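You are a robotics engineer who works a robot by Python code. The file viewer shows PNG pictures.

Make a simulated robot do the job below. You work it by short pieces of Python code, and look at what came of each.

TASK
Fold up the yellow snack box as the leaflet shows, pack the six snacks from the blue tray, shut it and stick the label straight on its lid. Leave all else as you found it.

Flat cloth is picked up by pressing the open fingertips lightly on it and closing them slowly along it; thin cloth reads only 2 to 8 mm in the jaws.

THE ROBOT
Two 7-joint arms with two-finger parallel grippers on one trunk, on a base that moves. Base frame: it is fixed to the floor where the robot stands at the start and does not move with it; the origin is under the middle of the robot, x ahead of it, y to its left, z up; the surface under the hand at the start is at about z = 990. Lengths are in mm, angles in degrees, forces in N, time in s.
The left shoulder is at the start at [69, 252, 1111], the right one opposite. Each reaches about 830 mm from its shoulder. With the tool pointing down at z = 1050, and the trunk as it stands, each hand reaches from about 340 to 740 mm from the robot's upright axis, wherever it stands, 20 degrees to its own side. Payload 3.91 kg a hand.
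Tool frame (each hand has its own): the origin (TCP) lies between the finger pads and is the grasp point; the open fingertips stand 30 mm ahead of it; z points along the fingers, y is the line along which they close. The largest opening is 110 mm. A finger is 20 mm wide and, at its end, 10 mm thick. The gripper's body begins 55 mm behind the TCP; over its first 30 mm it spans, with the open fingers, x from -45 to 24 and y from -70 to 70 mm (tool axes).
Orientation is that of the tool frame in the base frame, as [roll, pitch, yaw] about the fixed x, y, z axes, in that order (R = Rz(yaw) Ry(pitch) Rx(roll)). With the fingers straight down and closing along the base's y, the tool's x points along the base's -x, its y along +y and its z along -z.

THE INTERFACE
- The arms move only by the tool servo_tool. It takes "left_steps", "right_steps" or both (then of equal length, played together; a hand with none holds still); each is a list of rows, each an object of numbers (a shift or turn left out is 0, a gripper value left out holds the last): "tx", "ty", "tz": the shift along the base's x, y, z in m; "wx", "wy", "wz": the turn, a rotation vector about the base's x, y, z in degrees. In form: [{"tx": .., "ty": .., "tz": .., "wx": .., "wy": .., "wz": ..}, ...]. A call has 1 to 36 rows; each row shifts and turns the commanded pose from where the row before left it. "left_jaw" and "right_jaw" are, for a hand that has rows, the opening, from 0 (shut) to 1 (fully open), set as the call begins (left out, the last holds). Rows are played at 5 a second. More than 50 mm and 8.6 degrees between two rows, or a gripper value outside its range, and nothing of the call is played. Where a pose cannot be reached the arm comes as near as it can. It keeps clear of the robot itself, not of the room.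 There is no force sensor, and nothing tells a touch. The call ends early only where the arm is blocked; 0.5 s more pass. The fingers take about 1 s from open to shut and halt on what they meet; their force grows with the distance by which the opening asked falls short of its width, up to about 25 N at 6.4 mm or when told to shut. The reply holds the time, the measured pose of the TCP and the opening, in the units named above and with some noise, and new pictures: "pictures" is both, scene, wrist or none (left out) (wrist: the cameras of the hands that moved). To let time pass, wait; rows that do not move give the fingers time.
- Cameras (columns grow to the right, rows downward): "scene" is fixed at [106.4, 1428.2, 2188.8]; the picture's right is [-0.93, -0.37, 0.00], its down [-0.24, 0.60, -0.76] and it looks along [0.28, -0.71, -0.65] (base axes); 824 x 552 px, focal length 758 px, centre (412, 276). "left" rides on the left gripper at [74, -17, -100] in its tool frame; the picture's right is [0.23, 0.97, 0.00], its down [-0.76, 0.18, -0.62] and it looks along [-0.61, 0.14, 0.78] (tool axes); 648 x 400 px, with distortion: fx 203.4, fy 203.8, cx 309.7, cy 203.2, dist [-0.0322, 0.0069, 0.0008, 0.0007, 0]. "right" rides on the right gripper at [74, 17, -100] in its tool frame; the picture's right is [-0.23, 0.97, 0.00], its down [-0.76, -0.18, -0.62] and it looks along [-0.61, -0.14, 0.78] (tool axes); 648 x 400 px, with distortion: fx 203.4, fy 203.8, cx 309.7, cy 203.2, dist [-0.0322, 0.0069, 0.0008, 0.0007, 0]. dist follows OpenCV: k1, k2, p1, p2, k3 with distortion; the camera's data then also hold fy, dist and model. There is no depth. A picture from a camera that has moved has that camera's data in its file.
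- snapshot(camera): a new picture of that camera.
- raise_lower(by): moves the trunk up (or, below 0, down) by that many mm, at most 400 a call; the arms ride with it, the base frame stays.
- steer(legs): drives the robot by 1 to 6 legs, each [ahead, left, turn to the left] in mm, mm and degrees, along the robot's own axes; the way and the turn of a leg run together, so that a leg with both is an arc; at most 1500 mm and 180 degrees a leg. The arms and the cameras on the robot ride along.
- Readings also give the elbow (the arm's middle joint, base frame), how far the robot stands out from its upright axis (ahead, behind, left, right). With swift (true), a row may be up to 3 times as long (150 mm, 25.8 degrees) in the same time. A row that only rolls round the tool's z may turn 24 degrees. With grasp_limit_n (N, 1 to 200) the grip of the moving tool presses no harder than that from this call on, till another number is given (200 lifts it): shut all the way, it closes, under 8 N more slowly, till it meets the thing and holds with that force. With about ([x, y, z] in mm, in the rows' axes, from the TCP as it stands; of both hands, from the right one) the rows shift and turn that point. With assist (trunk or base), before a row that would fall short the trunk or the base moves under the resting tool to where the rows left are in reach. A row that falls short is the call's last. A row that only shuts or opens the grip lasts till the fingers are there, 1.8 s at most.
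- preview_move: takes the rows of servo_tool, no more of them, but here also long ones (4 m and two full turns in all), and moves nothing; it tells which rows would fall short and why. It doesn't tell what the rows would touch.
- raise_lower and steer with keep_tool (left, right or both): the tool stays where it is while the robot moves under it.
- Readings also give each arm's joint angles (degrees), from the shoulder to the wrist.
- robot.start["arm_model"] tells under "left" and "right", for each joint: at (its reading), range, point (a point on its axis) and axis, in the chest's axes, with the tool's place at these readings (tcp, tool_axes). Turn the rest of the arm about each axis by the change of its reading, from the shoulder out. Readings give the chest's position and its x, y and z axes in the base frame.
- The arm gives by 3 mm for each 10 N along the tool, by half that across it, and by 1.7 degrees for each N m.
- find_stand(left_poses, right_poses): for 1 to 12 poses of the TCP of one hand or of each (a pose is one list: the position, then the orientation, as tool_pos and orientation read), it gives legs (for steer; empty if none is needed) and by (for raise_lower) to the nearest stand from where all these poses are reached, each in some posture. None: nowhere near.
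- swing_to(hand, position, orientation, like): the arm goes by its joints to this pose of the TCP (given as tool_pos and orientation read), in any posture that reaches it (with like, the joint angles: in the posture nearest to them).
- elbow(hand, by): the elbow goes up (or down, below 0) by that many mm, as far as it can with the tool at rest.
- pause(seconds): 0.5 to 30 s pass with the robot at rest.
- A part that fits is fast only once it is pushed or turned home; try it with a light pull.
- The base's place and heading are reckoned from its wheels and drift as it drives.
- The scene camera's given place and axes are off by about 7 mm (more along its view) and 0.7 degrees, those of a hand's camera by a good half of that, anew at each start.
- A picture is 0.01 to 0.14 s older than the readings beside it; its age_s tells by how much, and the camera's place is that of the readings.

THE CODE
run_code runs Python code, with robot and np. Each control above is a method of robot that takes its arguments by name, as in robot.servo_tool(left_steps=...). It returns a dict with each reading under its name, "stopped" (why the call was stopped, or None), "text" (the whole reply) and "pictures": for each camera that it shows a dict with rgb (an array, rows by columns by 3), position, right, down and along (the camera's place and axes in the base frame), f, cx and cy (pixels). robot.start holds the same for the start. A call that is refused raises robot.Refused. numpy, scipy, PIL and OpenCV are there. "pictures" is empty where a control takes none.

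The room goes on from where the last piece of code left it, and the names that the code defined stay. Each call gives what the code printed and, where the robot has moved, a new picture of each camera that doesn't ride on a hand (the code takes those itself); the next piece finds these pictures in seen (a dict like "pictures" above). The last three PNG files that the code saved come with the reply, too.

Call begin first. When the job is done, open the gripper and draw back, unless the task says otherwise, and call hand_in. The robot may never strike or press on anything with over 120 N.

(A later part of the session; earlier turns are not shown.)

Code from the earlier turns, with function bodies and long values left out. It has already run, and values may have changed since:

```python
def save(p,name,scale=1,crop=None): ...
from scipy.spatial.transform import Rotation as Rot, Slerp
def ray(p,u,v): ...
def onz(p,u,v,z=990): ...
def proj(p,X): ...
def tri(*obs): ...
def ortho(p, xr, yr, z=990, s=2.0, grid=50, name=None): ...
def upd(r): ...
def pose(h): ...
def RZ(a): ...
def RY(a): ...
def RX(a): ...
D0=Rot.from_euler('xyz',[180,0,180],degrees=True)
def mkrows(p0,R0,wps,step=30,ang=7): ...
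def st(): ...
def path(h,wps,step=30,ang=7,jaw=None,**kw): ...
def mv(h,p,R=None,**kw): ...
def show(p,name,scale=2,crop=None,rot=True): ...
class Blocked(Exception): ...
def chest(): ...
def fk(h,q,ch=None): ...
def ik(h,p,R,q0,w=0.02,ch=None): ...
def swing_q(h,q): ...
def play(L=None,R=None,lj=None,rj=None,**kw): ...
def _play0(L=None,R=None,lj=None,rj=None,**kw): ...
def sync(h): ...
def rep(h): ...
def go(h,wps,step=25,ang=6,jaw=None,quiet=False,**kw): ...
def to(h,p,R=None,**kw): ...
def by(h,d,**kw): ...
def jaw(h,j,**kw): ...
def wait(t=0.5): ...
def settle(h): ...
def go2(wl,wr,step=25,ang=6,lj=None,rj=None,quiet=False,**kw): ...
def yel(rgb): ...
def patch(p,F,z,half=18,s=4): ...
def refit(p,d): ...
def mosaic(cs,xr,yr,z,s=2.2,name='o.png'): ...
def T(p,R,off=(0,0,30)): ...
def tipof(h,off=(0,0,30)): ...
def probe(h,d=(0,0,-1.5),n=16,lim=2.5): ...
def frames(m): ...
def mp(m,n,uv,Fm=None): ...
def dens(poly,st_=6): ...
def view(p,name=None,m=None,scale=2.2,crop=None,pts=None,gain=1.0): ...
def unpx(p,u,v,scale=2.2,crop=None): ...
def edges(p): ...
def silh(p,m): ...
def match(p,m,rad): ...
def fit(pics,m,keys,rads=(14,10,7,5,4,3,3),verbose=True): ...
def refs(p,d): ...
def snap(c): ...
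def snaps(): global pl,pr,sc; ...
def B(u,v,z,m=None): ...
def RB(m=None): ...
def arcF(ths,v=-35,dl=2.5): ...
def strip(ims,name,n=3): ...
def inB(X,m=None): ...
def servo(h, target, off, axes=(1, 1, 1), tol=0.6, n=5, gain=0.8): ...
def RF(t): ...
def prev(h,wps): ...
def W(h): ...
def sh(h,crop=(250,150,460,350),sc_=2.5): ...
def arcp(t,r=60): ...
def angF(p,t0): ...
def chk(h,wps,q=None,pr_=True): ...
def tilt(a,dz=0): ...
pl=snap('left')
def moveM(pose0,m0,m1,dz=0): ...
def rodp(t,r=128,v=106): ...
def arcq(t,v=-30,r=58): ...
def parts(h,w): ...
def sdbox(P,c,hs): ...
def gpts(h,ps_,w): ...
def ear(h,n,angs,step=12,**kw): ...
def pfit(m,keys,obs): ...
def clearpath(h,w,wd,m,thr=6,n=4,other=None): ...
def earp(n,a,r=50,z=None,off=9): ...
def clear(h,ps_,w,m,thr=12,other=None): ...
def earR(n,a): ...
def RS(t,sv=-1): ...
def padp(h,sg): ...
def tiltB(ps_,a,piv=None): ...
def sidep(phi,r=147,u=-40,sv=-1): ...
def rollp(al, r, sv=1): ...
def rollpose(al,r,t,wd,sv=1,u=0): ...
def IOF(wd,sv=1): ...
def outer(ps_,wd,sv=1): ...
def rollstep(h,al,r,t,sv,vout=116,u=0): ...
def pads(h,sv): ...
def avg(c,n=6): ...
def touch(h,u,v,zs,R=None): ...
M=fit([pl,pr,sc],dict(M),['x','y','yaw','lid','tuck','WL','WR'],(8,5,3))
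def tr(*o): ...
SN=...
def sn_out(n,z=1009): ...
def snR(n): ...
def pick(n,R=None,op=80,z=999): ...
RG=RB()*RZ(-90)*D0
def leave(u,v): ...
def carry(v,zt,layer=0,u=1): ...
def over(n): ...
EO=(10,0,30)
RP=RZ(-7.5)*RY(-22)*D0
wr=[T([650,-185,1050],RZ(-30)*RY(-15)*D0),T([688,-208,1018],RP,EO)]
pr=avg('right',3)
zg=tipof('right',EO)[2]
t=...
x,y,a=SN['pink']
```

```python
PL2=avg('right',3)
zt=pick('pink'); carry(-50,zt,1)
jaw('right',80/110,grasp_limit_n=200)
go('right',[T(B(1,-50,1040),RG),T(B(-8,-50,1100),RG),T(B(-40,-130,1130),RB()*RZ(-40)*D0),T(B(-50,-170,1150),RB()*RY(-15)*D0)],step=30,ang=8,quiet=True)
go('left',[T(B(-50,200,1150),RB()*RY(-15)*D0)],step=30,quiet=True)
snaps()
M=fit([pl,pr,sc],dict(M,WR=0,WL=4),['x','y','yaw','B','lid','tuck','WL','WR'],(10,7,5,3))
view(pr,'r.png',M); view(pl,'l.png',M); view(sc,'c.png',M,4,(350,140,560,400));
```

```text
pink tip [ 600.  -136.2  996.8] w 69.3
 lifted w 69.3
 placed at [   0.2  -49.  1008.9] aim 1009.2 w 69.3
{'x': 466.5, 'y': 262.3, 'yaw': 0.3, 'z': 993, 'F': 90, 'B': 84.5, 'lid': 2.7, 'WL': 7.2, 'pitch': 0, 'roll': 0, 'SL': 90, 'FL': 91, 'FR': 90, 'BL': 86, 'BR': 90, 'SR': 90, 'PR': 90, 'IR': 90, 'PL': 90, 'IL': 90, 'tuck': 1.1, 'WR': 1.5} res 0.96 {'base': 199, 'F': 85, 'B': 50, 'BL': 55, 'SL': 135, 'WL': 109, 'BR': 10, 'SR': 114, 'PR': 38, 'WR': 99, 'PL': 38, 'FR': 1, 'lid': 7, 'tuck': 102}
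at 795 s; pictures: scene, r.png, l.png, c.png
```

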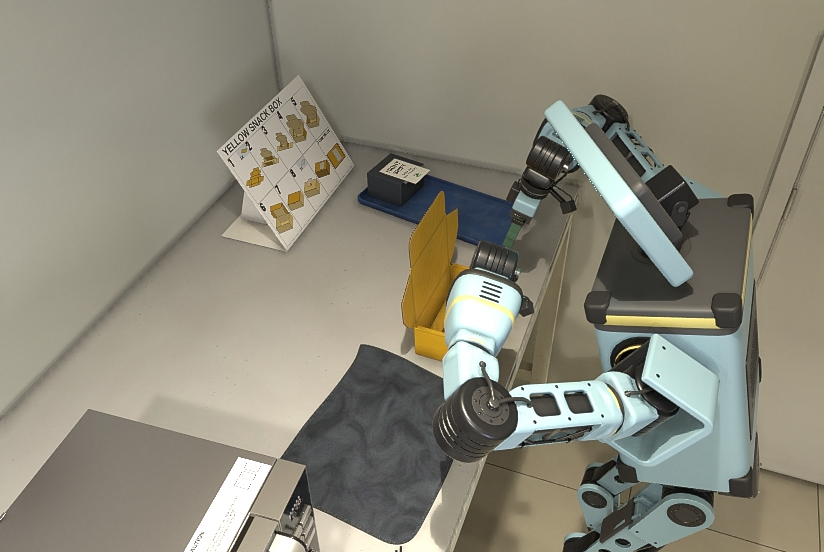

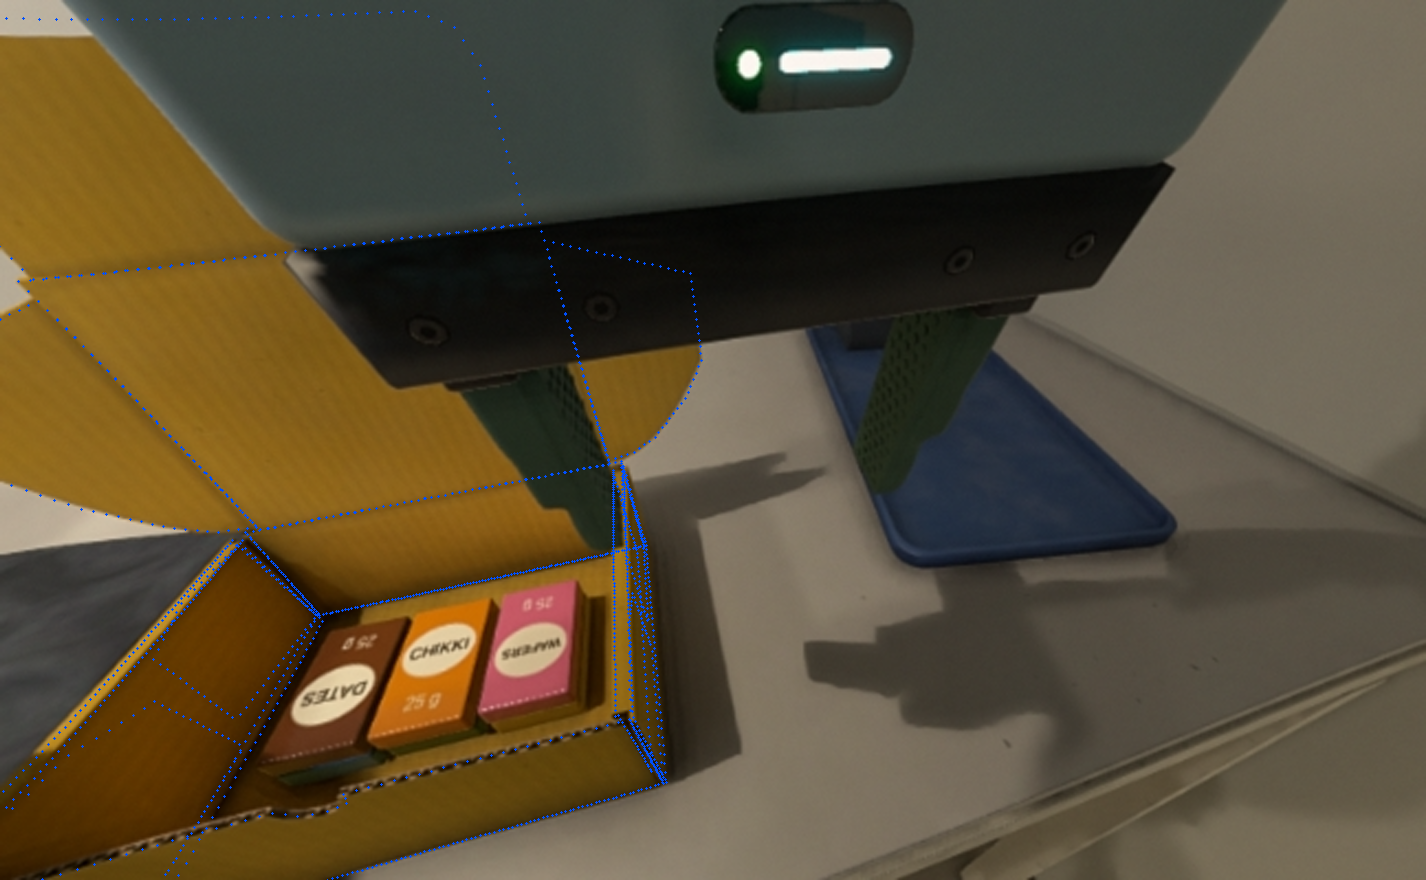

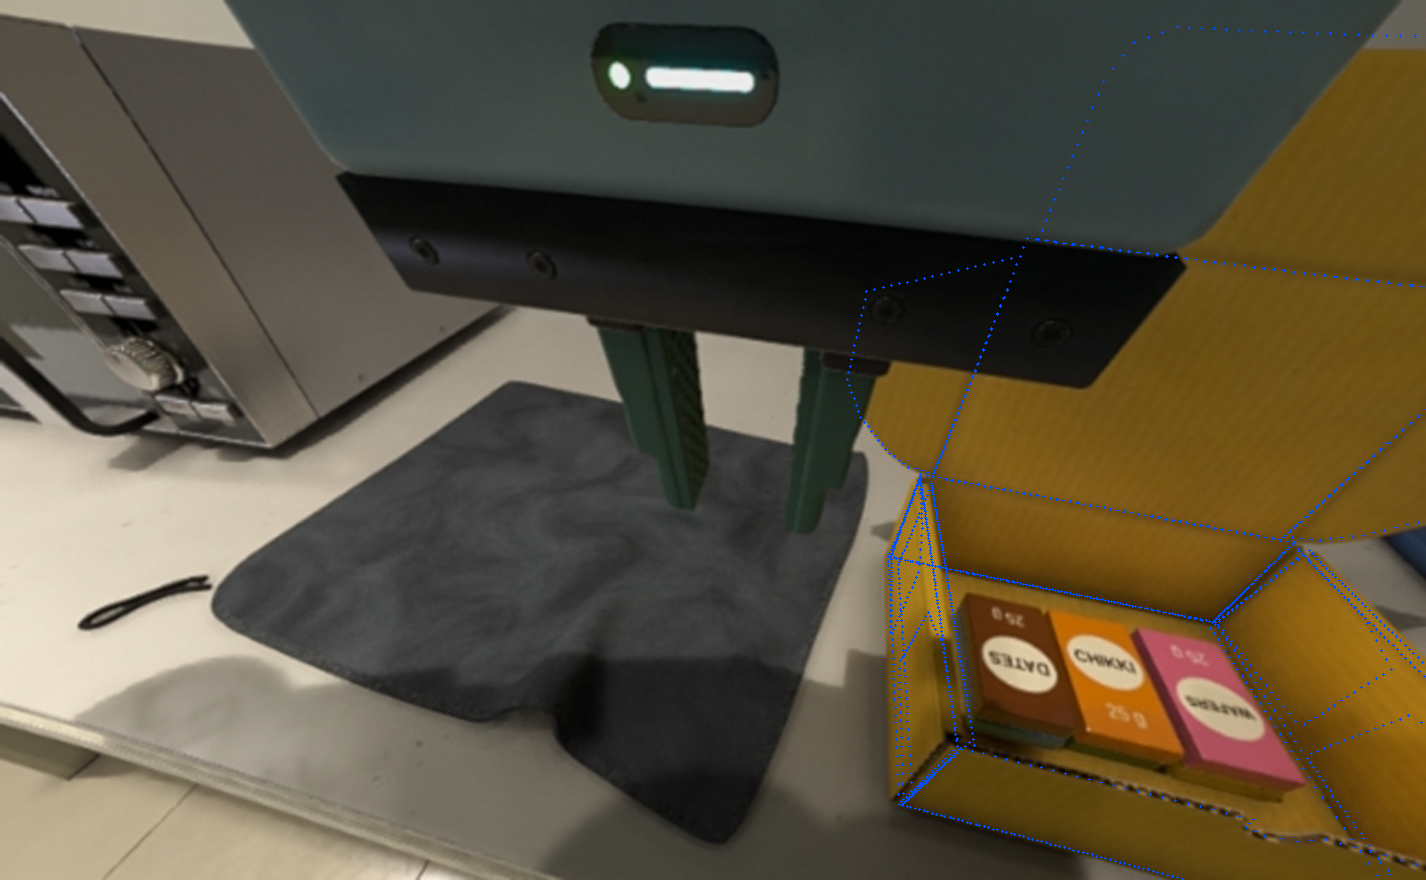

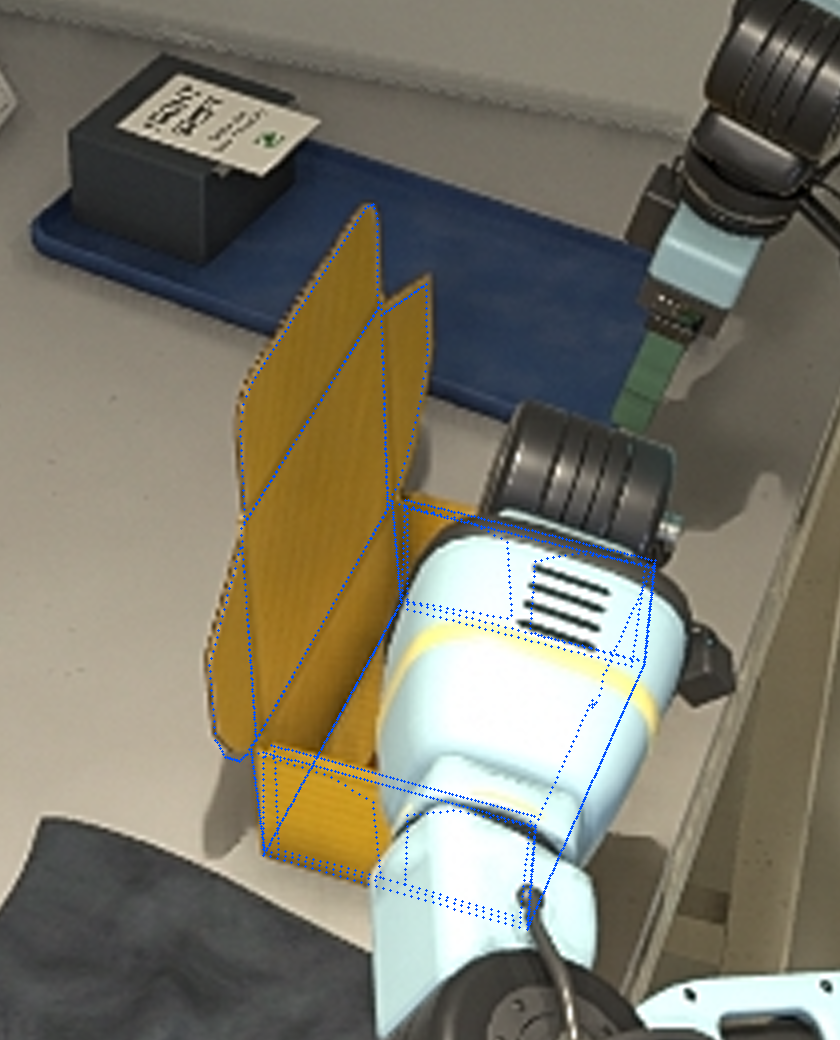

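```python
def Rxz(x,z):
    x=np.array(x)/np.linalg.norm(x); z=np.array(z)/np.linalg.norm(z); return Rot.from_matrix(np.c_[x,np.cross(z,x),z])
def wingpose(m,sv,s=85,d=38,t=40,back=0):
    n='WL' if sv>0 else 'WR'; Rm,_=frames(m)[n]; sh_=Rm[:,0]; dh=sv*Rm[:,1]; a=np.radians(t)
    b=dh*np.sin(a)+sh_*np.cos(a); c=-dh*np.cos(a)+sh_*np.sin(a)
    return T(mp(m,n,(151.5+s,sv*(103+d)))+back*b,Rxz(c,-b))
def tuckpose(m,sv=1,d=45,v=62,back=0,flip=1):
    Rm,_=frames(m)['tuck']; b=sv*Rm[:,1]
    return T(mp(m,'tuck',(296+d,sv*v))+back*b,Rxz(flip*Rm[:,0],-b))
for n in ('left','right'): print([j['range'] for j in robot.start['arm_model'][n]['joints']] if 'joints' in robot.start['arm_model'][n] else robot.start['arm_model'][n].keys())
m=dict(M,x=566,B=87,lid=0)
print('tuck'); w=[T(B(-50,250,1200,m),RB()*RX(-30)*RZ(45)*D0),tuckpose(m,back=60)]+[tuckpose(dict(m,tuck=a)) for a in (0,35,70,100)]
chk('left',w)
for a in (0,35,70,100): print(a,clear('left',tuckpose(dict(m,tuck=a)),3,dict(m,tuck=a),12))
print('wings')
m['tuck']=57
seq=[dict(m,WL=a,WR=a) for a in (3,30,60,93)]+[dict(m,WL=93,WR=93,B=90,lid=g) for g in (15,30,48)]
chk('left',[T(B(-50,250,1200,m),RB()*RX(-30)*RZ(45)*D0),wingpose(seq[0],1,back=60)]+[wingpose(q,1) for q in seq])
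chk('right',[T(B(-50,-250,1200,m),RB()*RX(30)*RZ(-45)*D0),wingpose(seq[0],-1,back=60)]+[wingpose(q,-1) for q in seq])
for q in seq: print(q['WL'],q['lid'],[c for c in clear('left',wingpose(q,1),3,q,15,other=('right',wingpose(q,-1),3)) if '/WL' not in c])
```

```text
dict_keys(['at', 'range', 'point', 'axis', 'slides', 'tcp', 'tool_axes'])
dict_keys(['at', 'range', 'point', 'axis', 'slides', 'tcp', 'tool_axes'])
tuck
[128  56 -88  95 -54  87 -90] err 0.0 elbow [ 277.  793. 1291.] wrist [ 514.  622. 1391.]
[104  36 -76  62 -13  65 -77] err 0.0 elbow [ 365.  706. 1209.] wrist [ 652.  605. 1259.]
[105  31 -77  63 -13  59 -75] err 0.0 elbow [ 379.  679. 1210.] wrist [ 653.  545. 1259.]
[  99   34  -69   73  -21   55 -105] err 0.0 elbow [ 368.  699. 1186.] wrist [ 627.  545. 1252.]
[  92   36  -62   79  -29   53 -137] err 0.0 elbow [ 358.  706. 1154.] wrist [ 609.  545. 1231.]
[  86   34  -55   80  -35   55 -165] err 0.0 elbow [ 354.  701. 1126.] wrist [ 606.  545. 1208.]
0 ['f+tip/tuck 1', 'f+/tuck 1', 'f-tip/tuck 2', 'f-/tuck 2']
35 ['f+tip/tuck 1', 'f+/tuck 1', 'f-tip/tuck 2', 'f-/tuck 1']
70 ['f+tip/tuck 1', 'f+/tuck 1', 'f-tip/tuck 1', 'f-/tuck 1', 'bump/WL 3']
100 ['f+tip/tuck 1', 'f+/tuck 1', 'f-tip/tuck 2', 'f-/tuck 2', 'body/WL 0', 'bump/WL -9']
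wings
[128  56 -88  95 -54  87 -90] err 0.0 elbow [ 277.  793. 1291.] wrist [ 514.  622. 1391.]
[124  32 -93  56 -45  84 -58] err 0.0 elbow [ 364.  685. 1299.] wrist [ 647.  583. 1369.]
[120  31 -94  62 -47  76 -56] err 0.0 elbow [ 372.  679. 1280.] wrist [ 647.  545. 1323.]
[ 129   40 -104   88  -61   54  -16] err 0.0 elbow [ 336.  724. 1313.] wrist [ 567.  521. 1327.]
[ 143   35 -117  103  -85   48   40] err 0.0 elbow [ 321.  701. 1373.] wrist [ 502.  455. 1331.]
[ 148   18 -122  101  -92   62   85] err 0.0 elbow [ 332.  613. 1417.] wrist [ 479.  355. 1332.]
[ 150   18 -125  119 -121   66  115] err 0.0 elbow [ 329.  613. 1421.] wrist [ 402.  355. 1268.]
[ 145   13 -130  128 -142   82  134] err 0.0 elbow [ 350.  588. 1402.] wrist [ 359.  355. 1200.]
[ 135    3 -139  129 -160  104  148] err 0.0 elbow [ 382.  535. 1352.] wrist [ 332.  355. 1106.]
[120  57 -78  90 -58  94 -95] err 0.0 elbow [ 270. -234. 1267.] wrist [ 518.  -98. 1391.]
[119  33 -84  51 -52  92 -61] err 0.0 elbow [ 363. -123. 1281.] wrist [ 651.  -58. 1369.]
[115  33 -84  58 -54  84 -59] err 0.0 elbow [ 367. -123. 1259.] wrist [ 651.  -19. 1323.]
[120  44 -91  86 -66  63 -19] err 0.0 elbow [ 327. -179. 1274.] wrist [ 570.    4. 1327.]
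[129  43 -99 103 -91  59  33] err 0.0 elbow [ 318. -176. 1309.] wrist [ 504.   69. 1331.]
[ 134   30 -104  104 -104   76   78] err 0.0 elbow [ 347. -110. 1346.] wrist [ 480.  168. 1332.]
[ 133   33 -108  123 -130   79  100] err 0.0 elbow [ 343. -128. 1334.] wrist [ 403.  168. 1268.]
[ 128   32 -114  132 -154   89  114] err 0.0 elbow [ 356. -121. 1308.] wrist [ 360.  167. 1199.]
[ 140    5 -147  133 -164  101  155] err 0.3 elbow [ 368.   18. 1374.] wrist [ 333.  168. 1106.]
3 0 []
30 0 []
60 0 []
93 0 []
93 15 []
93 30 []
93 48 []
at 795 s; pictures: none, as the robot has not moved
```

```python
print(np.round(robot.start['arm_model']['left']['range']),np.round(robot.start['arm_model']['right']['range']))
sync('left'); sync('right')
Rd=RB()*RY(-5)*D0
wl=[T(B(-98,90,1100),Rd),T(B(-98,90,1010),Rd)]; wr=[T(B(-98,-90,1100),Rd),T(B(-98,-90,1010),Rd)]
chk('left',wl); chk('right',wr); clearpath('left',wl,0,M,8); clearpath('right',wr,0,M,8)
print(clear('left',wl[-1],0,M,25,other=('right',wr[-1],0)))
go2(wl,wr,step=20,lj=0,rj=0)
go2([T(B(u,90,1010),Rd) for u in (-86,14)],[T(B(u,-90,1010),Rd) for u in (-86,14)],step=8)
go2([T(B(0,90,1010),Rd),T(B(0,110,1100),Rd),T(B(30,190,1160),Rd)],[T(B(0,-90,1010),Rd),T(B(0,-110,1100),Rd),T(B(30,-190,1160),Rd)],step=20,quiet=True)
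snaps()
M=fit([pl,pr,sc],dict(M,x=M['x']+100,B=86,lid=1),['x','y','yaw','B','lid','tuck','WL','WR'],(10,7,5,3))
view(pr,'r.png',M); view(pl,'l.png',M); view(sc,'c.png',M,4,(320,130,530,390));
```

```text
[[ -66.  170.]
 [ -23.  147.]
 [-147.  147.]
 [   2.  144.]
 [-164.  164.]
 [-115.  115.]
 [-172.  172.]] [[ -66.  170.]
 [ -23.  147.]
 [-147.  147.]
 [   2.  144.]
 [-164.  164.]
 [-115.  115.]
 [-172.  172.]]
[130  27 -92 126 -73  86 -81] err 0.0 elbow [ 363.  659. 1336.] wrist [ 349.  352. 1319.]
[ 122   26 -101  129  -88   79  -77] err 0.0 elbow [ 382.  653. 1289.] wrist [ 349.  352. 1229.]
[122  35 -84 130 -76  93 -85] err 0.0 elbow [ 352. -136. 1294.] wrist [ 350.  172. 1319.]
[113  35 -93 133 -91  88 -82] err 0.0 elbow [ 362. -136. 1244.] wrist [ 350.  172. 1229.]
['f+tip/base 22', 'f-tip/base 22', 'f+tip/F 13', 'f+/F 15', 'f-tip/F 13', 'f-/F 15', 'f+tip/FL 17', 'f+/FL 15', 'f-tip/FL 24', 'f+tip/SL 18', 'f+/SL 16', 'f+/PL 20', 'f+tip/IL 19', 'f+/IL 20', 'f-tip/IL 24', 'table 18']
left at [ 366.7  352.4 1039.6] err [ 1.4  0.7 -0.3] rot [ 0.  -0.2 -0.3] w 0.0 J [ 122   26 -101  130  -88   79  -77]
right at [ 367.3  170.8 1041. ] err [ 0.9 -0.9  1.1] rot [-0.3  0.1  0. ] w 0.0 J [113  35 -93 133 -91  88 -82]
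left at [ 478.2  353.1 1038. ] err [ 0.9  0.7 -1.9] rot [ 0.  -0.1 -0.3] w 0.0 J [ 119   25 -102  108  -87   80  -98]
right at [ 479.7  172.7 1039.2] err [ 1.3  0.3 -0.7] rot [-0.3  0.1  0. ] w 0.0 J [ 112   32  -93  111  -92   87 -102]
{'x': 567.8, 'y': 262.4, 'yaw': -0.0, 'z': 993, 'F': 90, 'B': 85.2, 'lid': 0.6, 'WL': 9.7, 'pitch': 0, 'roll': 0, 'SL': 90, 'FL': 91, 'FR': 90, 'BL': 86, 'BR': 90, 'SR': 90, 'PR': 90, 'IR': 90, 'PL': 90, 'IL': 90, 'tuck': 2.4, 'WR': -4.0} res 0.85 {'base': 278, 'F': 154, 'B': 54, 'BL': 51, 'SL': 183, 'WL': 86, 'FR': 4, 'BR': 14, 'SR': 135, 'PR': 39, 'WR': 76, 'FL': 4, 'PL': 46, 'lid': 6, 'tuck': 106}
at 805 s; pictures: scene, r.png, l.png, c.png
```

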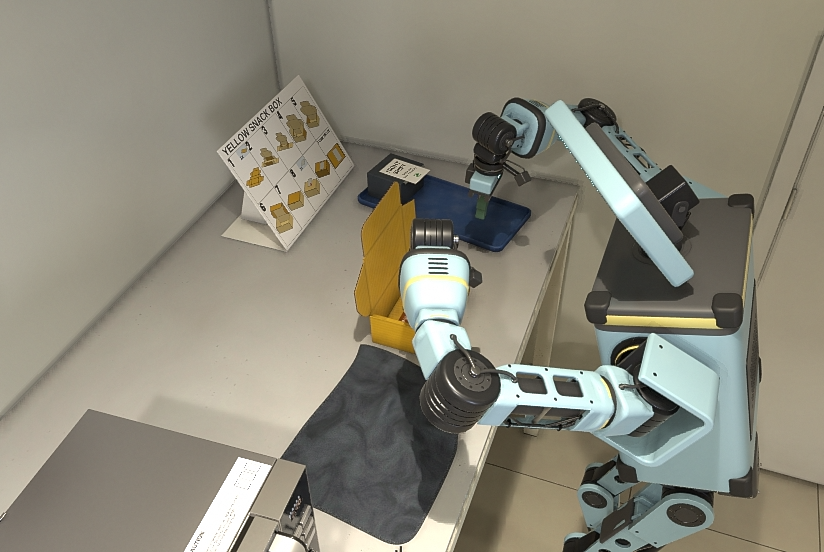

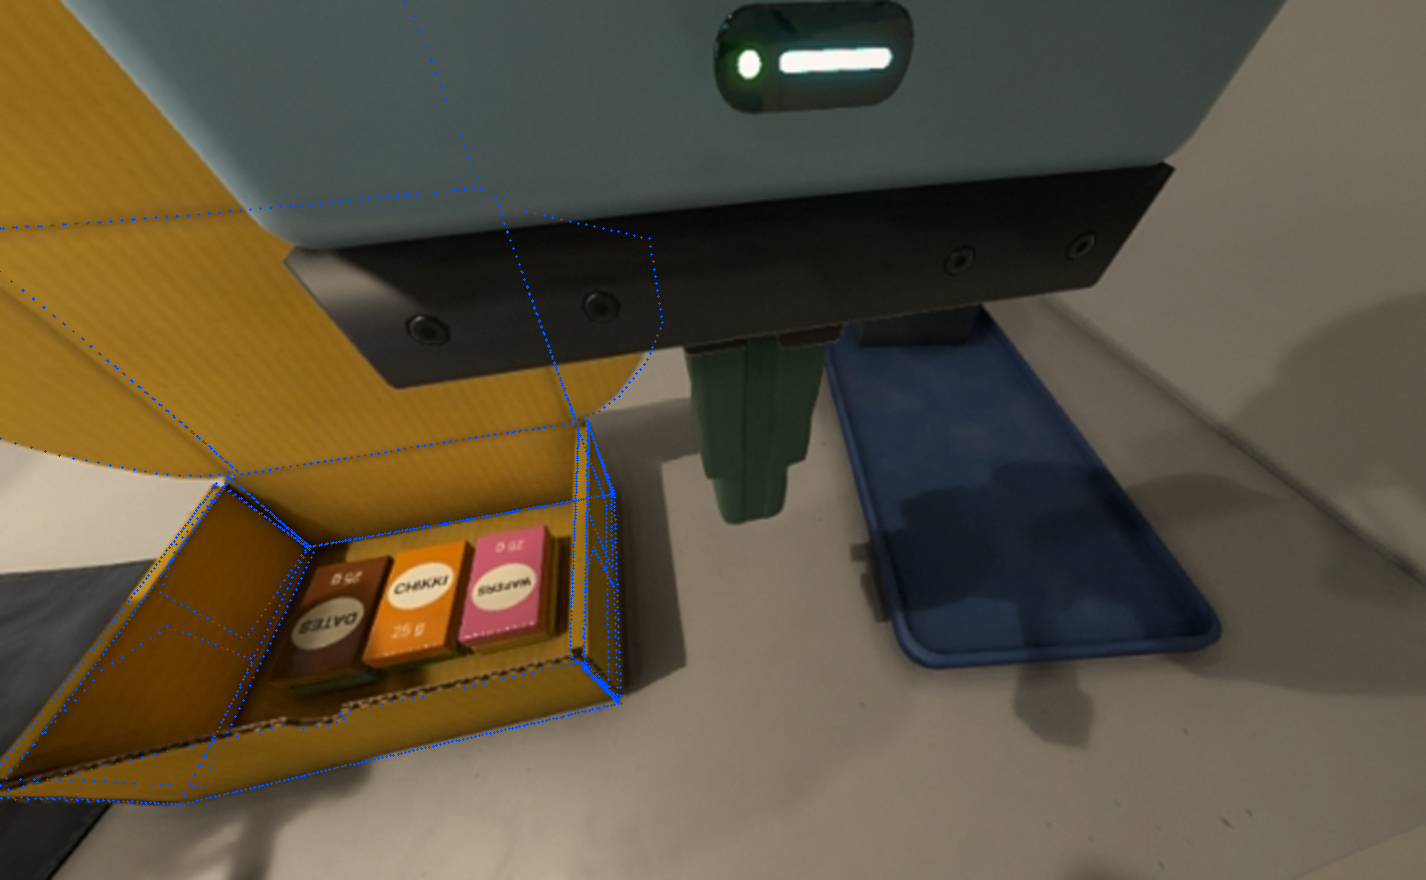

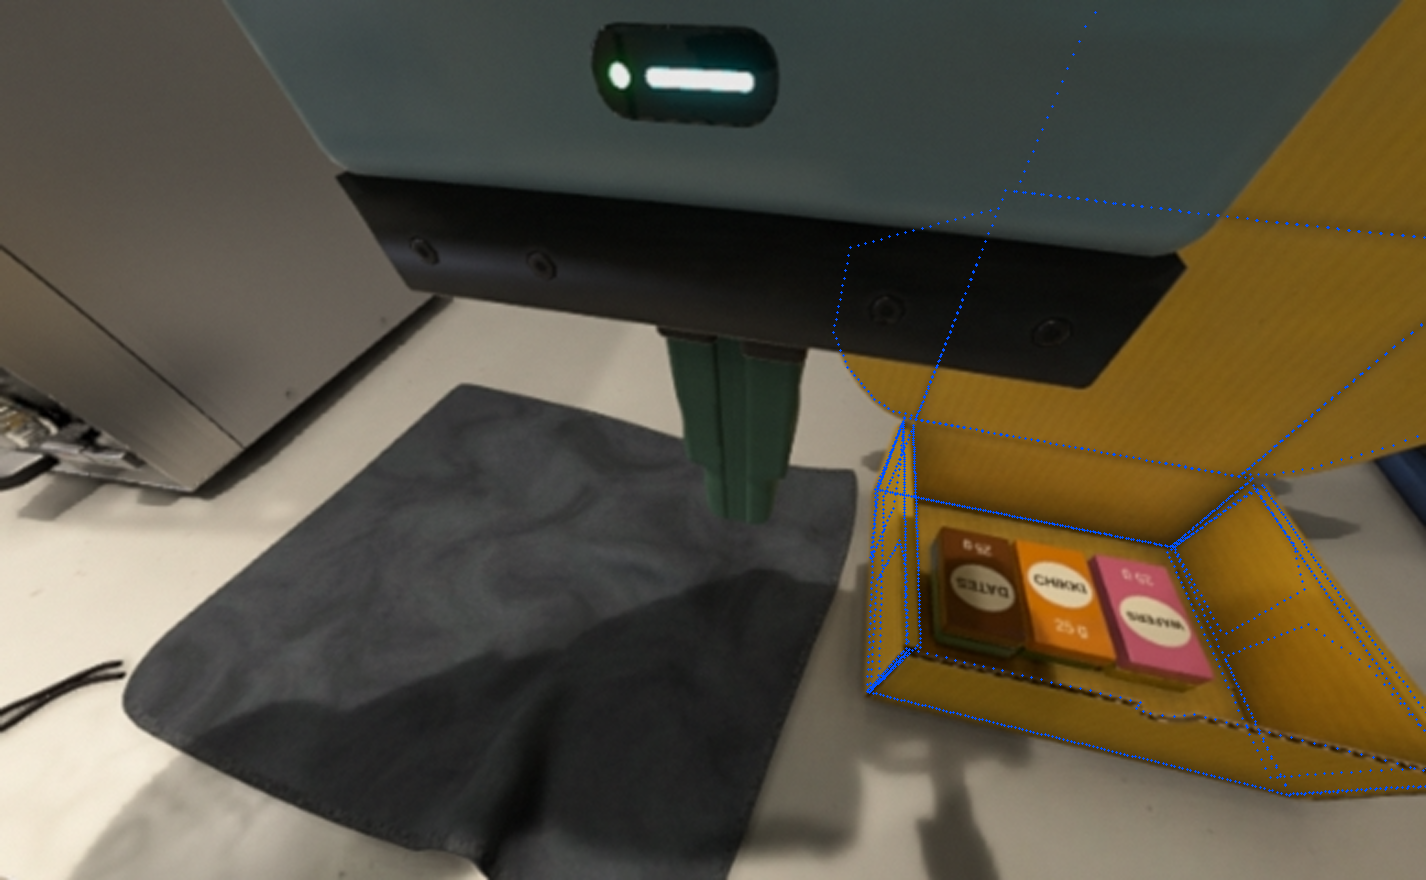

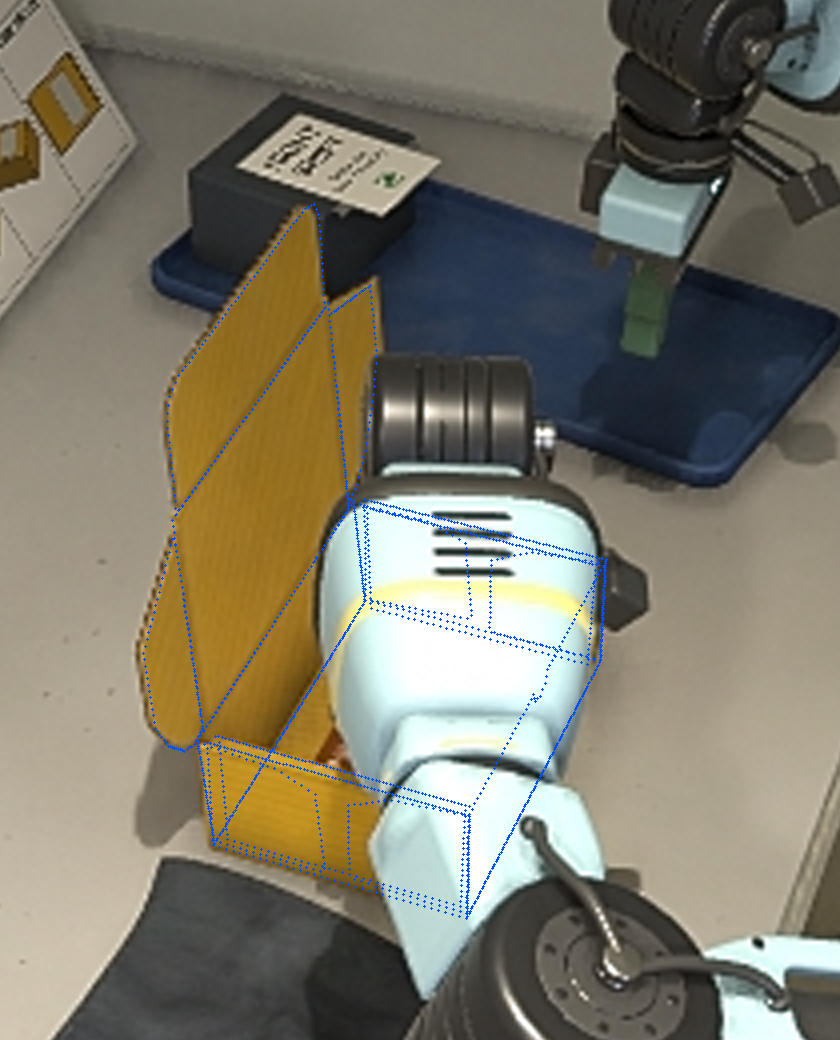

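```python
def tuckpose(m,sv=1,d=33,v=62,back=0,t=60):
    Rm,_=frames(m)['tuck']; a=np.radians(t); b=sv*Rm[:,1]*np.sin(a)+Rm[:,0]*np.cos(a); c=Rm[:,0]*np.sin(a)-sv*Rm[:,1]*np.cos(a)
    return T(mp(m,'tuck',(296+d,sv*v))+back*b,Rxz(c,-b))
M.update(WR=2,WL=6,tuck=0,lid=1)
w=[T(B(-30,230,1220),RB()*RX(-25)*RZ(45)*D0),tuckpose(M,back=60)]
chk('left',w+[tuckpose(dict(M,tuck=a)) for a in (0,35,70,100)]); clearpath('left',w,40,M,10)
for a in (0,35,70,100): print(a,[c for c in clear('left',tuckpose(dict(M,tuck=a)),3,dict(M,tuck=a),15) if '/tuck' not in c])
prev('left',w)
```

```text
[131  48 -90  87 -56  90 -90] err 0.0 elbow [ 304.  759. 1317.] wrist [ 538.  585. 1419.]
[121  24 -85  43 -32  83 -62] err 0.0 elbow [ 384.  642. 1298.] wrist [ 670.  567. 1386.]
[119  22 -86  49 -33  75 -60] err 0.0 elbow [ 391.  630. 1284.] wrist [ 668.  515. 1356.]
[117  37 -85  83 -49  46 -73] err 0.0 elbow [ 357.  712. 1268.] wrist [ 585.  515. 1336.]
[110  46 -86 101 -67  19 -89] err 0.0 elbow [ 332.  751. 1235.] wrist [ 528.  515. 1271.]
[  88   45  -68  105  -73    9 -123] err 0.0 elbow [ 323.  750. 1146.] wrist [ 517.  515. 1198.]
0 []
35 []
70 []
100 []
every row is in reach
at 805 s; pictures: scene
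```

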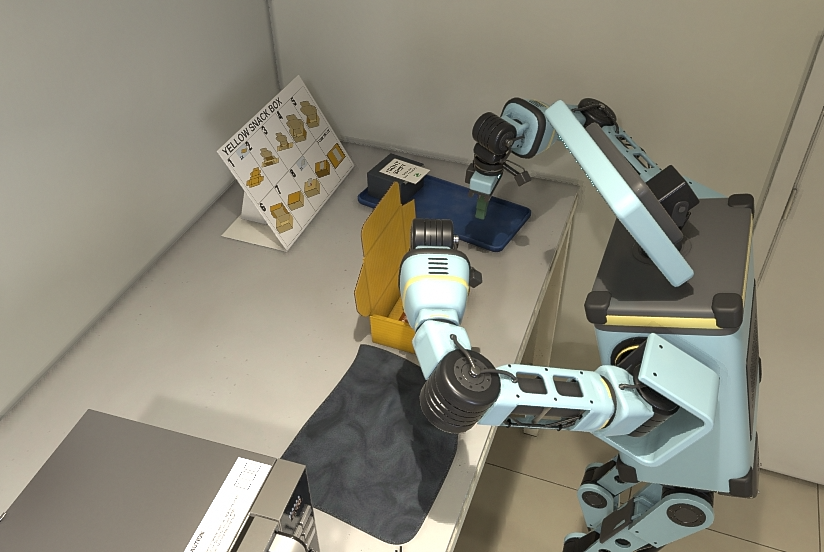

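```python
TP=lambda m,back=0: tuckpose(m,1,38,64,back,72)
w=[T(B(-30,230,1220),RB()*RX(-25)*RZ(45)*D0),TP(M,60)]
chk('left',w+[TP(dict(M,tuck=a)) for a in (0,35,70,100)]); clearpath('left',w,44,M,10)
for a in (0,35,70,100): print(a,[c for c in clear('left',TP(dict(M,tuck=a)),3,dict(M,tuck=a),15) if '/tuck' not in c])
go('left',w,step=25,ang=7,jaw=0.4)
go('right',[T(B(-40,-210,1190),RB()*RX(20)*RY(-25)*D0)],step=25,ang=7)
snaps()
view(pl,'l.png',M); view(pr,'r.png',M);
```

```text
[131  48 -90  87 -56  90 -90] err 0.0 elbow [ 304.  759. 1317.] wrist [ 538.  585. 1419.]
[115  30 -82  51 -25  76 -66] err 0.0 elbow [ 378.  673. 1265.] wrist [ 667.  593. 1338.]
[114  26 -83  54 -26  69 -65] err 0.0 elbow [ 388.  654. 1257.] wrist [ 666.  536. 1319.]
[109  37 -78  79 -37  48 -88] err 0.0 elbow [ 361.  712. 1233.] wrist [ 604.  536. 1304.]
[  97   43  -69   93  -46   33 -116] err 0.0 elbow [ 341.  738. 1183.] wrist [ 562.  536. 1256.]
[  81   40  -55   95  -49   30 -151] err 0.0 elbow [ 329.  729. 1114.] wrist [ 553.  536. 1202.]
0 []
35 []
70 []
100 ['bump/WL 9']
left at [ 663.8  413.4 1279.5] err [0.7 1.5 0.4] rot [-0.1  0.   0.1] w 44.3 J [116  30 -83  51 -24  76 -66]
right at [ 516.8   43.2 1213.4] err [ 1.8  0.1 -2.1] rot [-0.1 -0.3  0.2] w 0.0 J [ 120   60  -77  115  -84   80 -119]
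at 810 s; pictures: scene, l.png, r.png
```

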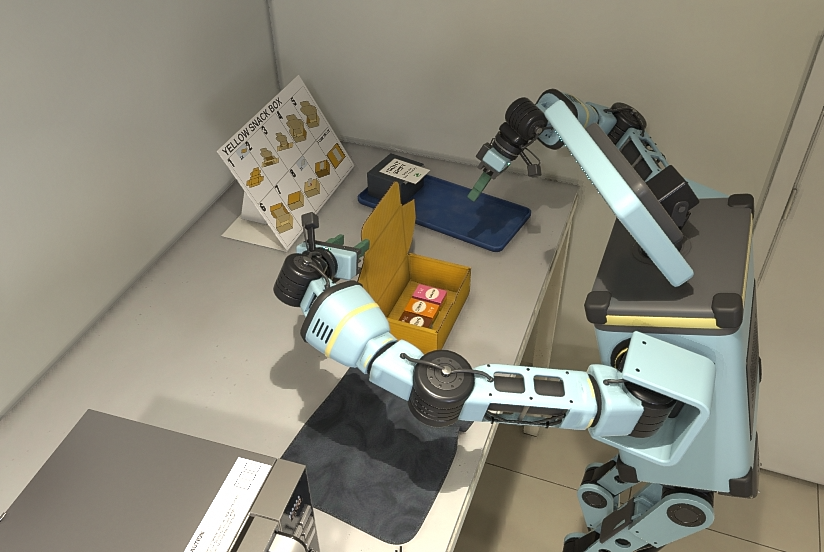

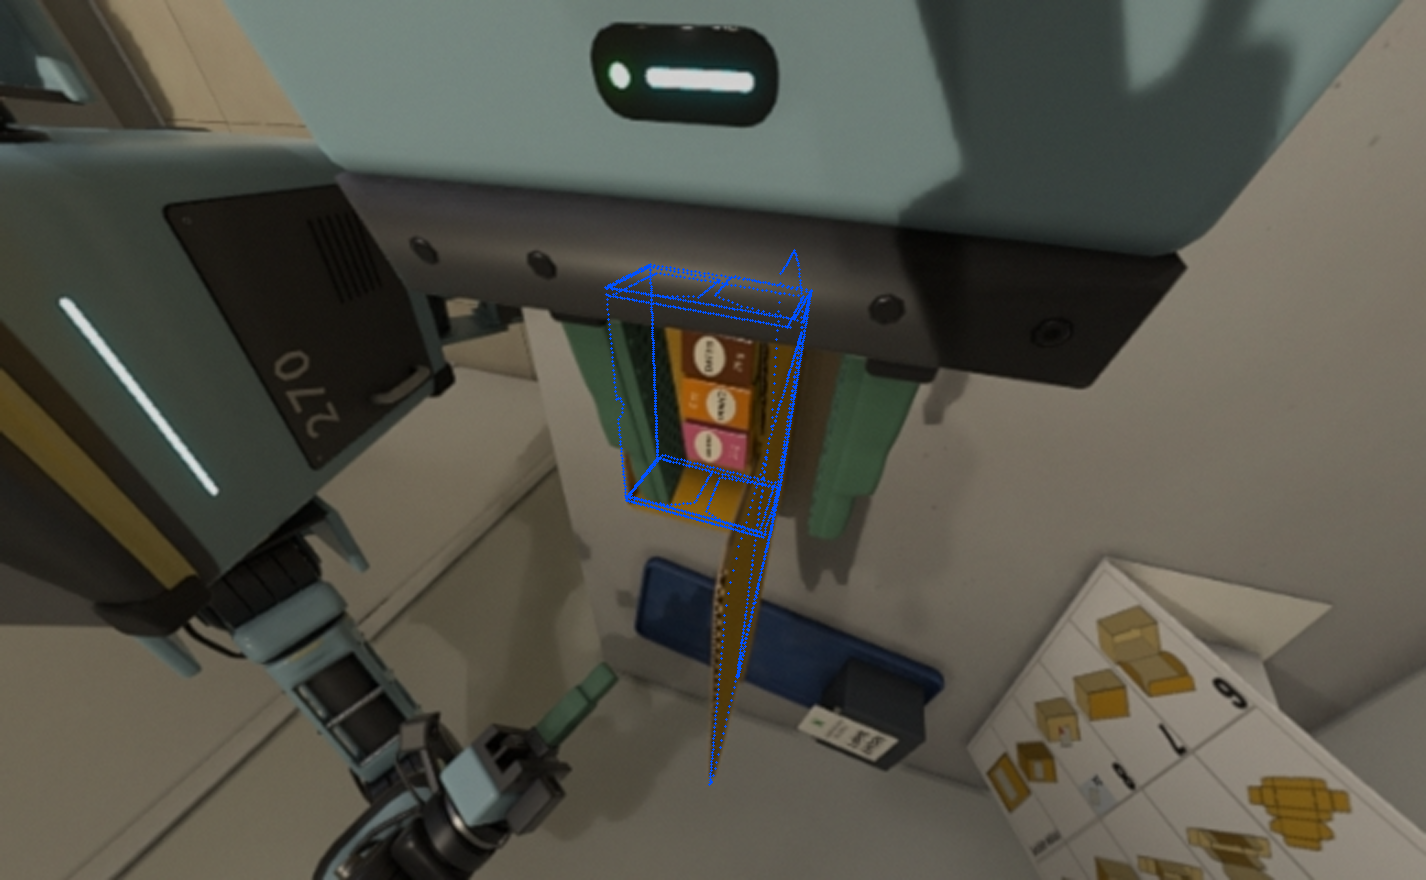

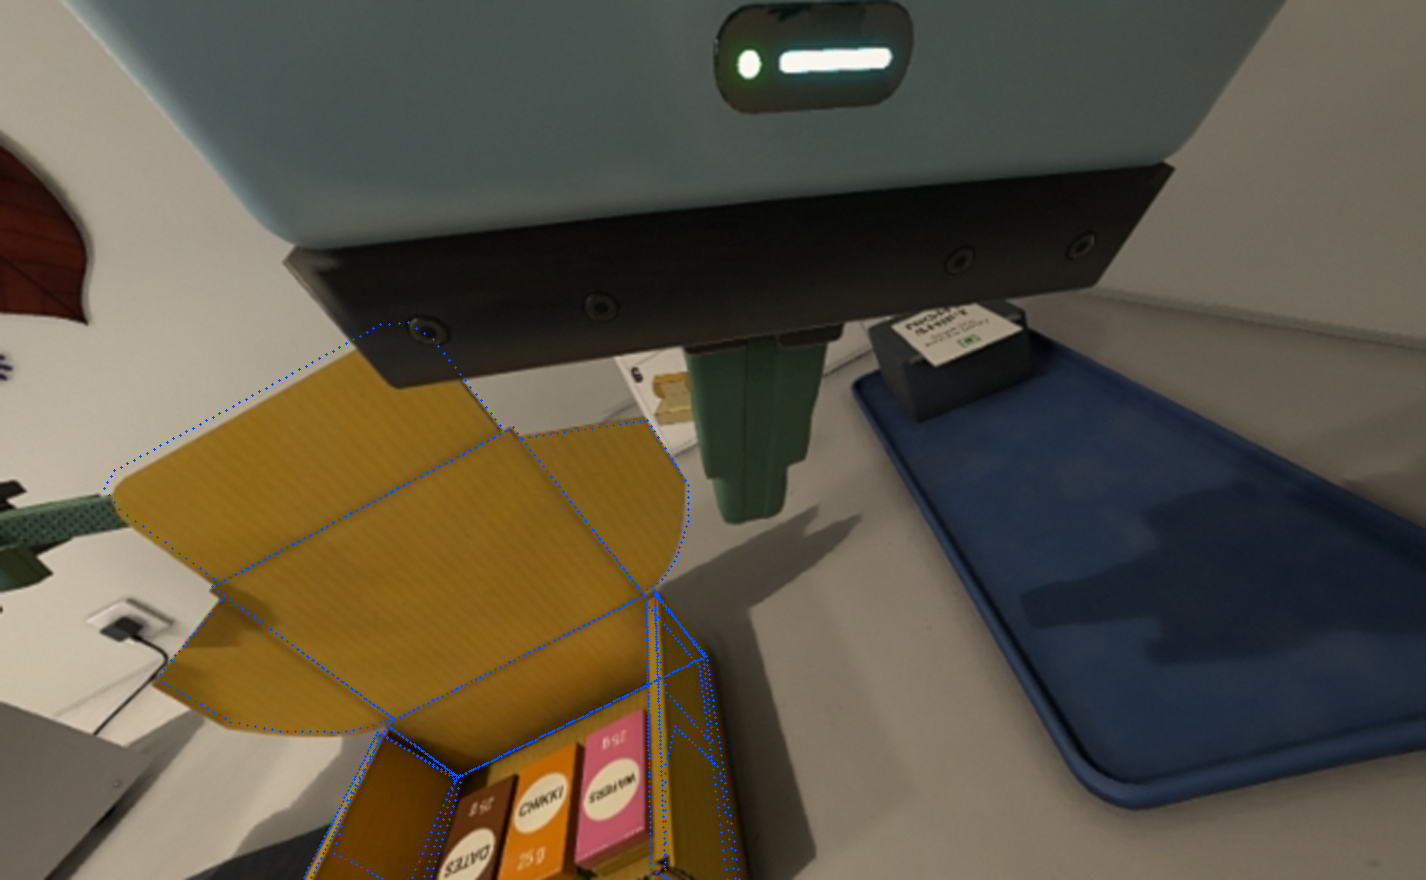

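```python
go('left',[TP(M)],step=15)
jaw('left',0); rep('left')
go('left',[TP(dict(M,tuck=a)) for a in range(10,51,10)],step=10,ang=4)
snaps(); m=dict(M,tuck=50)
view(pr,'r.png',m); view(sc,'c.png',m,4,(300,130,510,390));
```

```text
left at [ 662.4  356.6 1260.1] err [ 0.6  1.7 -0.5] rot [ 0.  -0.1  0.2] w 44.3 J [114  26 -83  55 -26  68 -65]
left at [ 661.   356.3 1259.4] err [-0.8  1.4 -1.2] rot [ 0.  -0.1  0.3] w 2.4 J [114  27 -83  55 -26  68 -65]
left at [ 623.9  355.  1247.5] err [-0.7  0.1  1.4] rot [0.  0.2 0.1] w 2.4 J [106  41 -76  86 -40  40 -99]
at 815 s; pictures: scene, r.png, c.png
```

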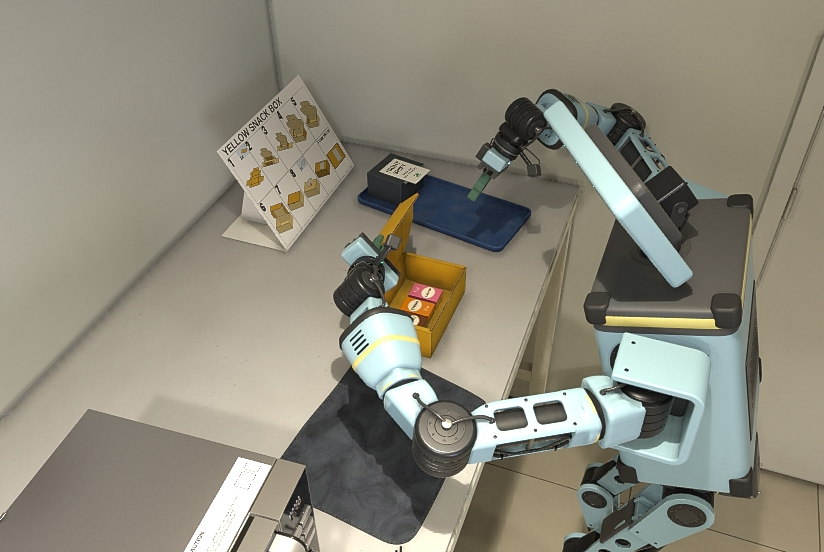

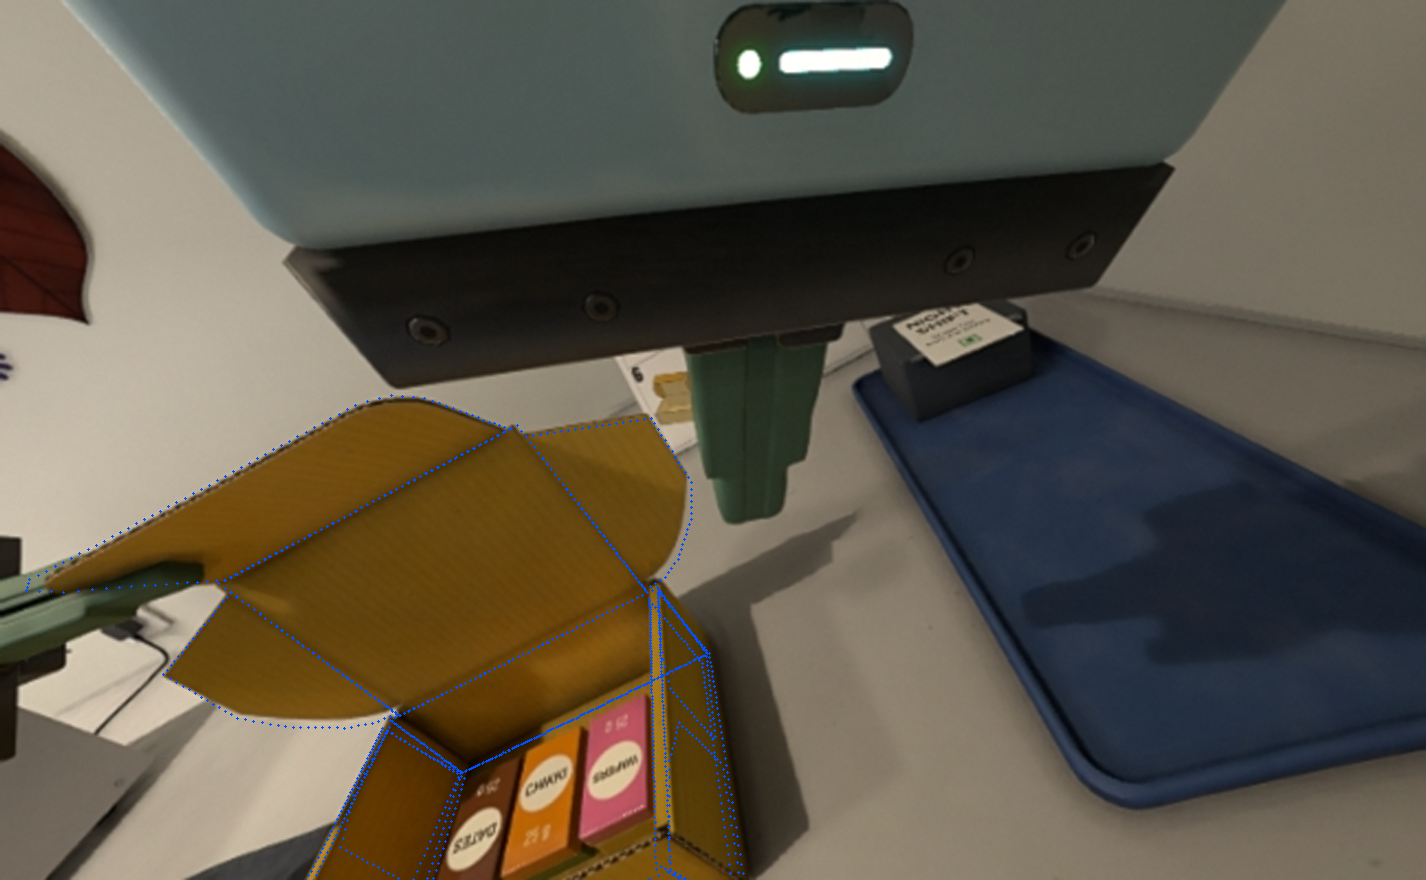

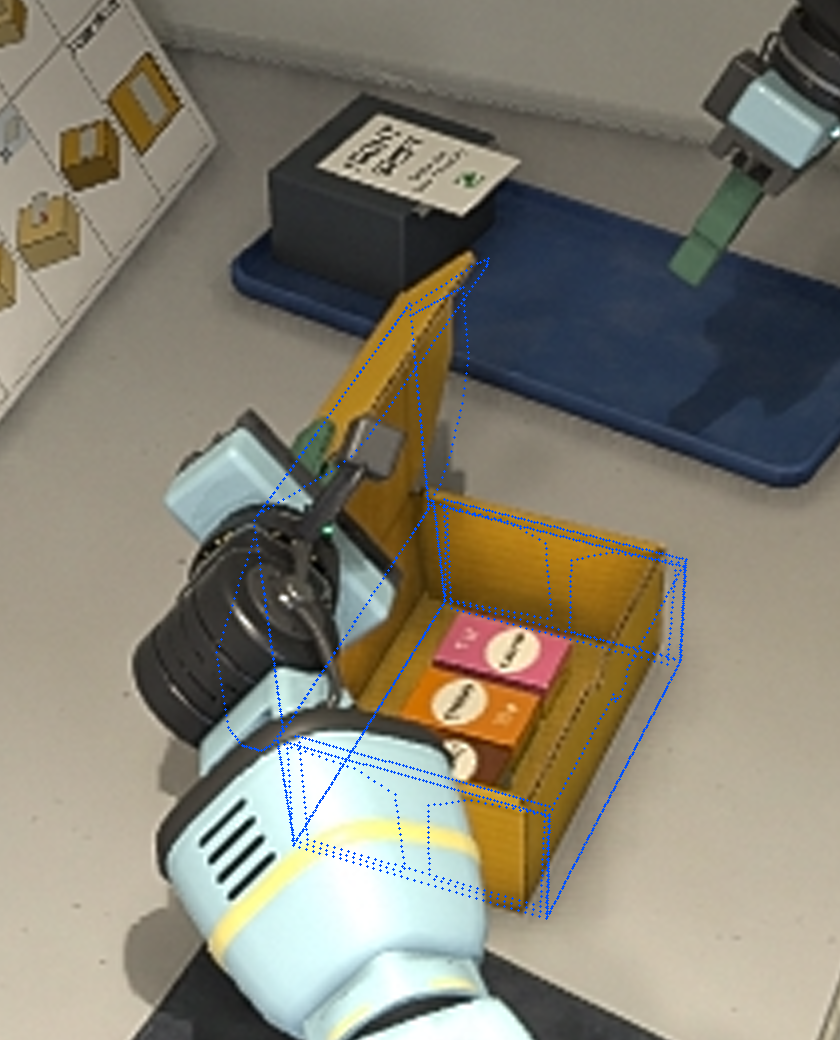

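```python
go('left',[TP(dict(M,tuck=a)) for a in (60,70,80,90,102)],step=10,ang=4)
snaps(); m=dict(M,tuck=97,x=M['x']+13,lid=4,B=87)
m=fit([pr,sc],m,['x','y','yaw','B','lid','tuck'],(12,8,5,3))
view(pr,'r0.png',m)
go('left',[TP(dict(M,tuck=a)) for a in (90,80,70,62)],step=10,ang=4)
jaw('left',0.4)
go('left',[TP(dict(M,tuck=62),70)],step=15)
snaps(); m=fit([pl,pr,sc],dict(m,tuck=57,lid=m['lid']-3),['x','y','yaw','B','lid','tuck','WL','WR'],(12,8,5,3))
view(pr,'r.png',m); view(pl,'l.png',m);
```

```text
left at [ 612.6  355.1 1207.6] err [0.7 0.2 0.9] rot [0.  0.1 0.4] w 2.4 J [  81   40  -55   96  -49   29 -153]
{'x': 588.1, 'y': 259.2, 'yaw': 1.4, 'z': 993, 'F': 90, 'B': 88.5, 'lid': 1.7, 'WL': 6, 'pitch': 0, 'roll': 0, 'SL': 90, 'FL': 91, 'FR': 90, 'BL': 86, 'BR': 90, 'SR': 90, 'PR': 90, 'IR': 90, 'PL': 90, 'IL': 90, 'tuck': 96.6, 'WR': 2} res 0.55 {'base': 144, 'B': 8, 'lid': 140, 'tuck': 209, 'SL': 51, 'PL': 31, 'WL': 95, 'BR': 9, 'SR': 147, 'WR': 81, 'F': 97, 'FL': 1, 'FR': 20, 'PR': 44}
left at [ 619.   356.3 1237.6] err [ 0.5  1.4 -0.7] rot [ 0.  -0.2  0.4] w 2.4 J [ 102   42  -73   91  -43   35 -109]
left at [ 598.9  421.5 1249.1] err [-1.3  0.  -0.6] rot [ 0.  -0.2  0.4] w 44.1 J [ 101   52  -70   95  -38   40 -112]
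{'x': 588.0, 'y': 260.7, 'yaw': 0.8, 'z': 993, 'F': 90, 'B': 86.7, 'lid': 2.0, 'WL': 8.4, 'pitch': 0, 'roll': 0, 'SL': 90, 'FL': 91, 'FR': 90, 'BL': 86, 'BR': 90, 'SR': 90, 'PR': 90, 'IR': 90, 'PL': 90, 'IL': 90, 'tuck': 58.9, 'WR': 2.4} res 0.72 {'base': 152, 'F': 192, 'lid': 144, 'tuck': 220, 'FL': 26, 'SL': 84, 'WL': 80, 'FR': 25, 'SR': 209, 'PR': 98, 'WR': 148, 'B': 18, 'PL': 31, 'BR': 18}
at 824 s; pictures: scene, r0.png, r.png, l.png
```

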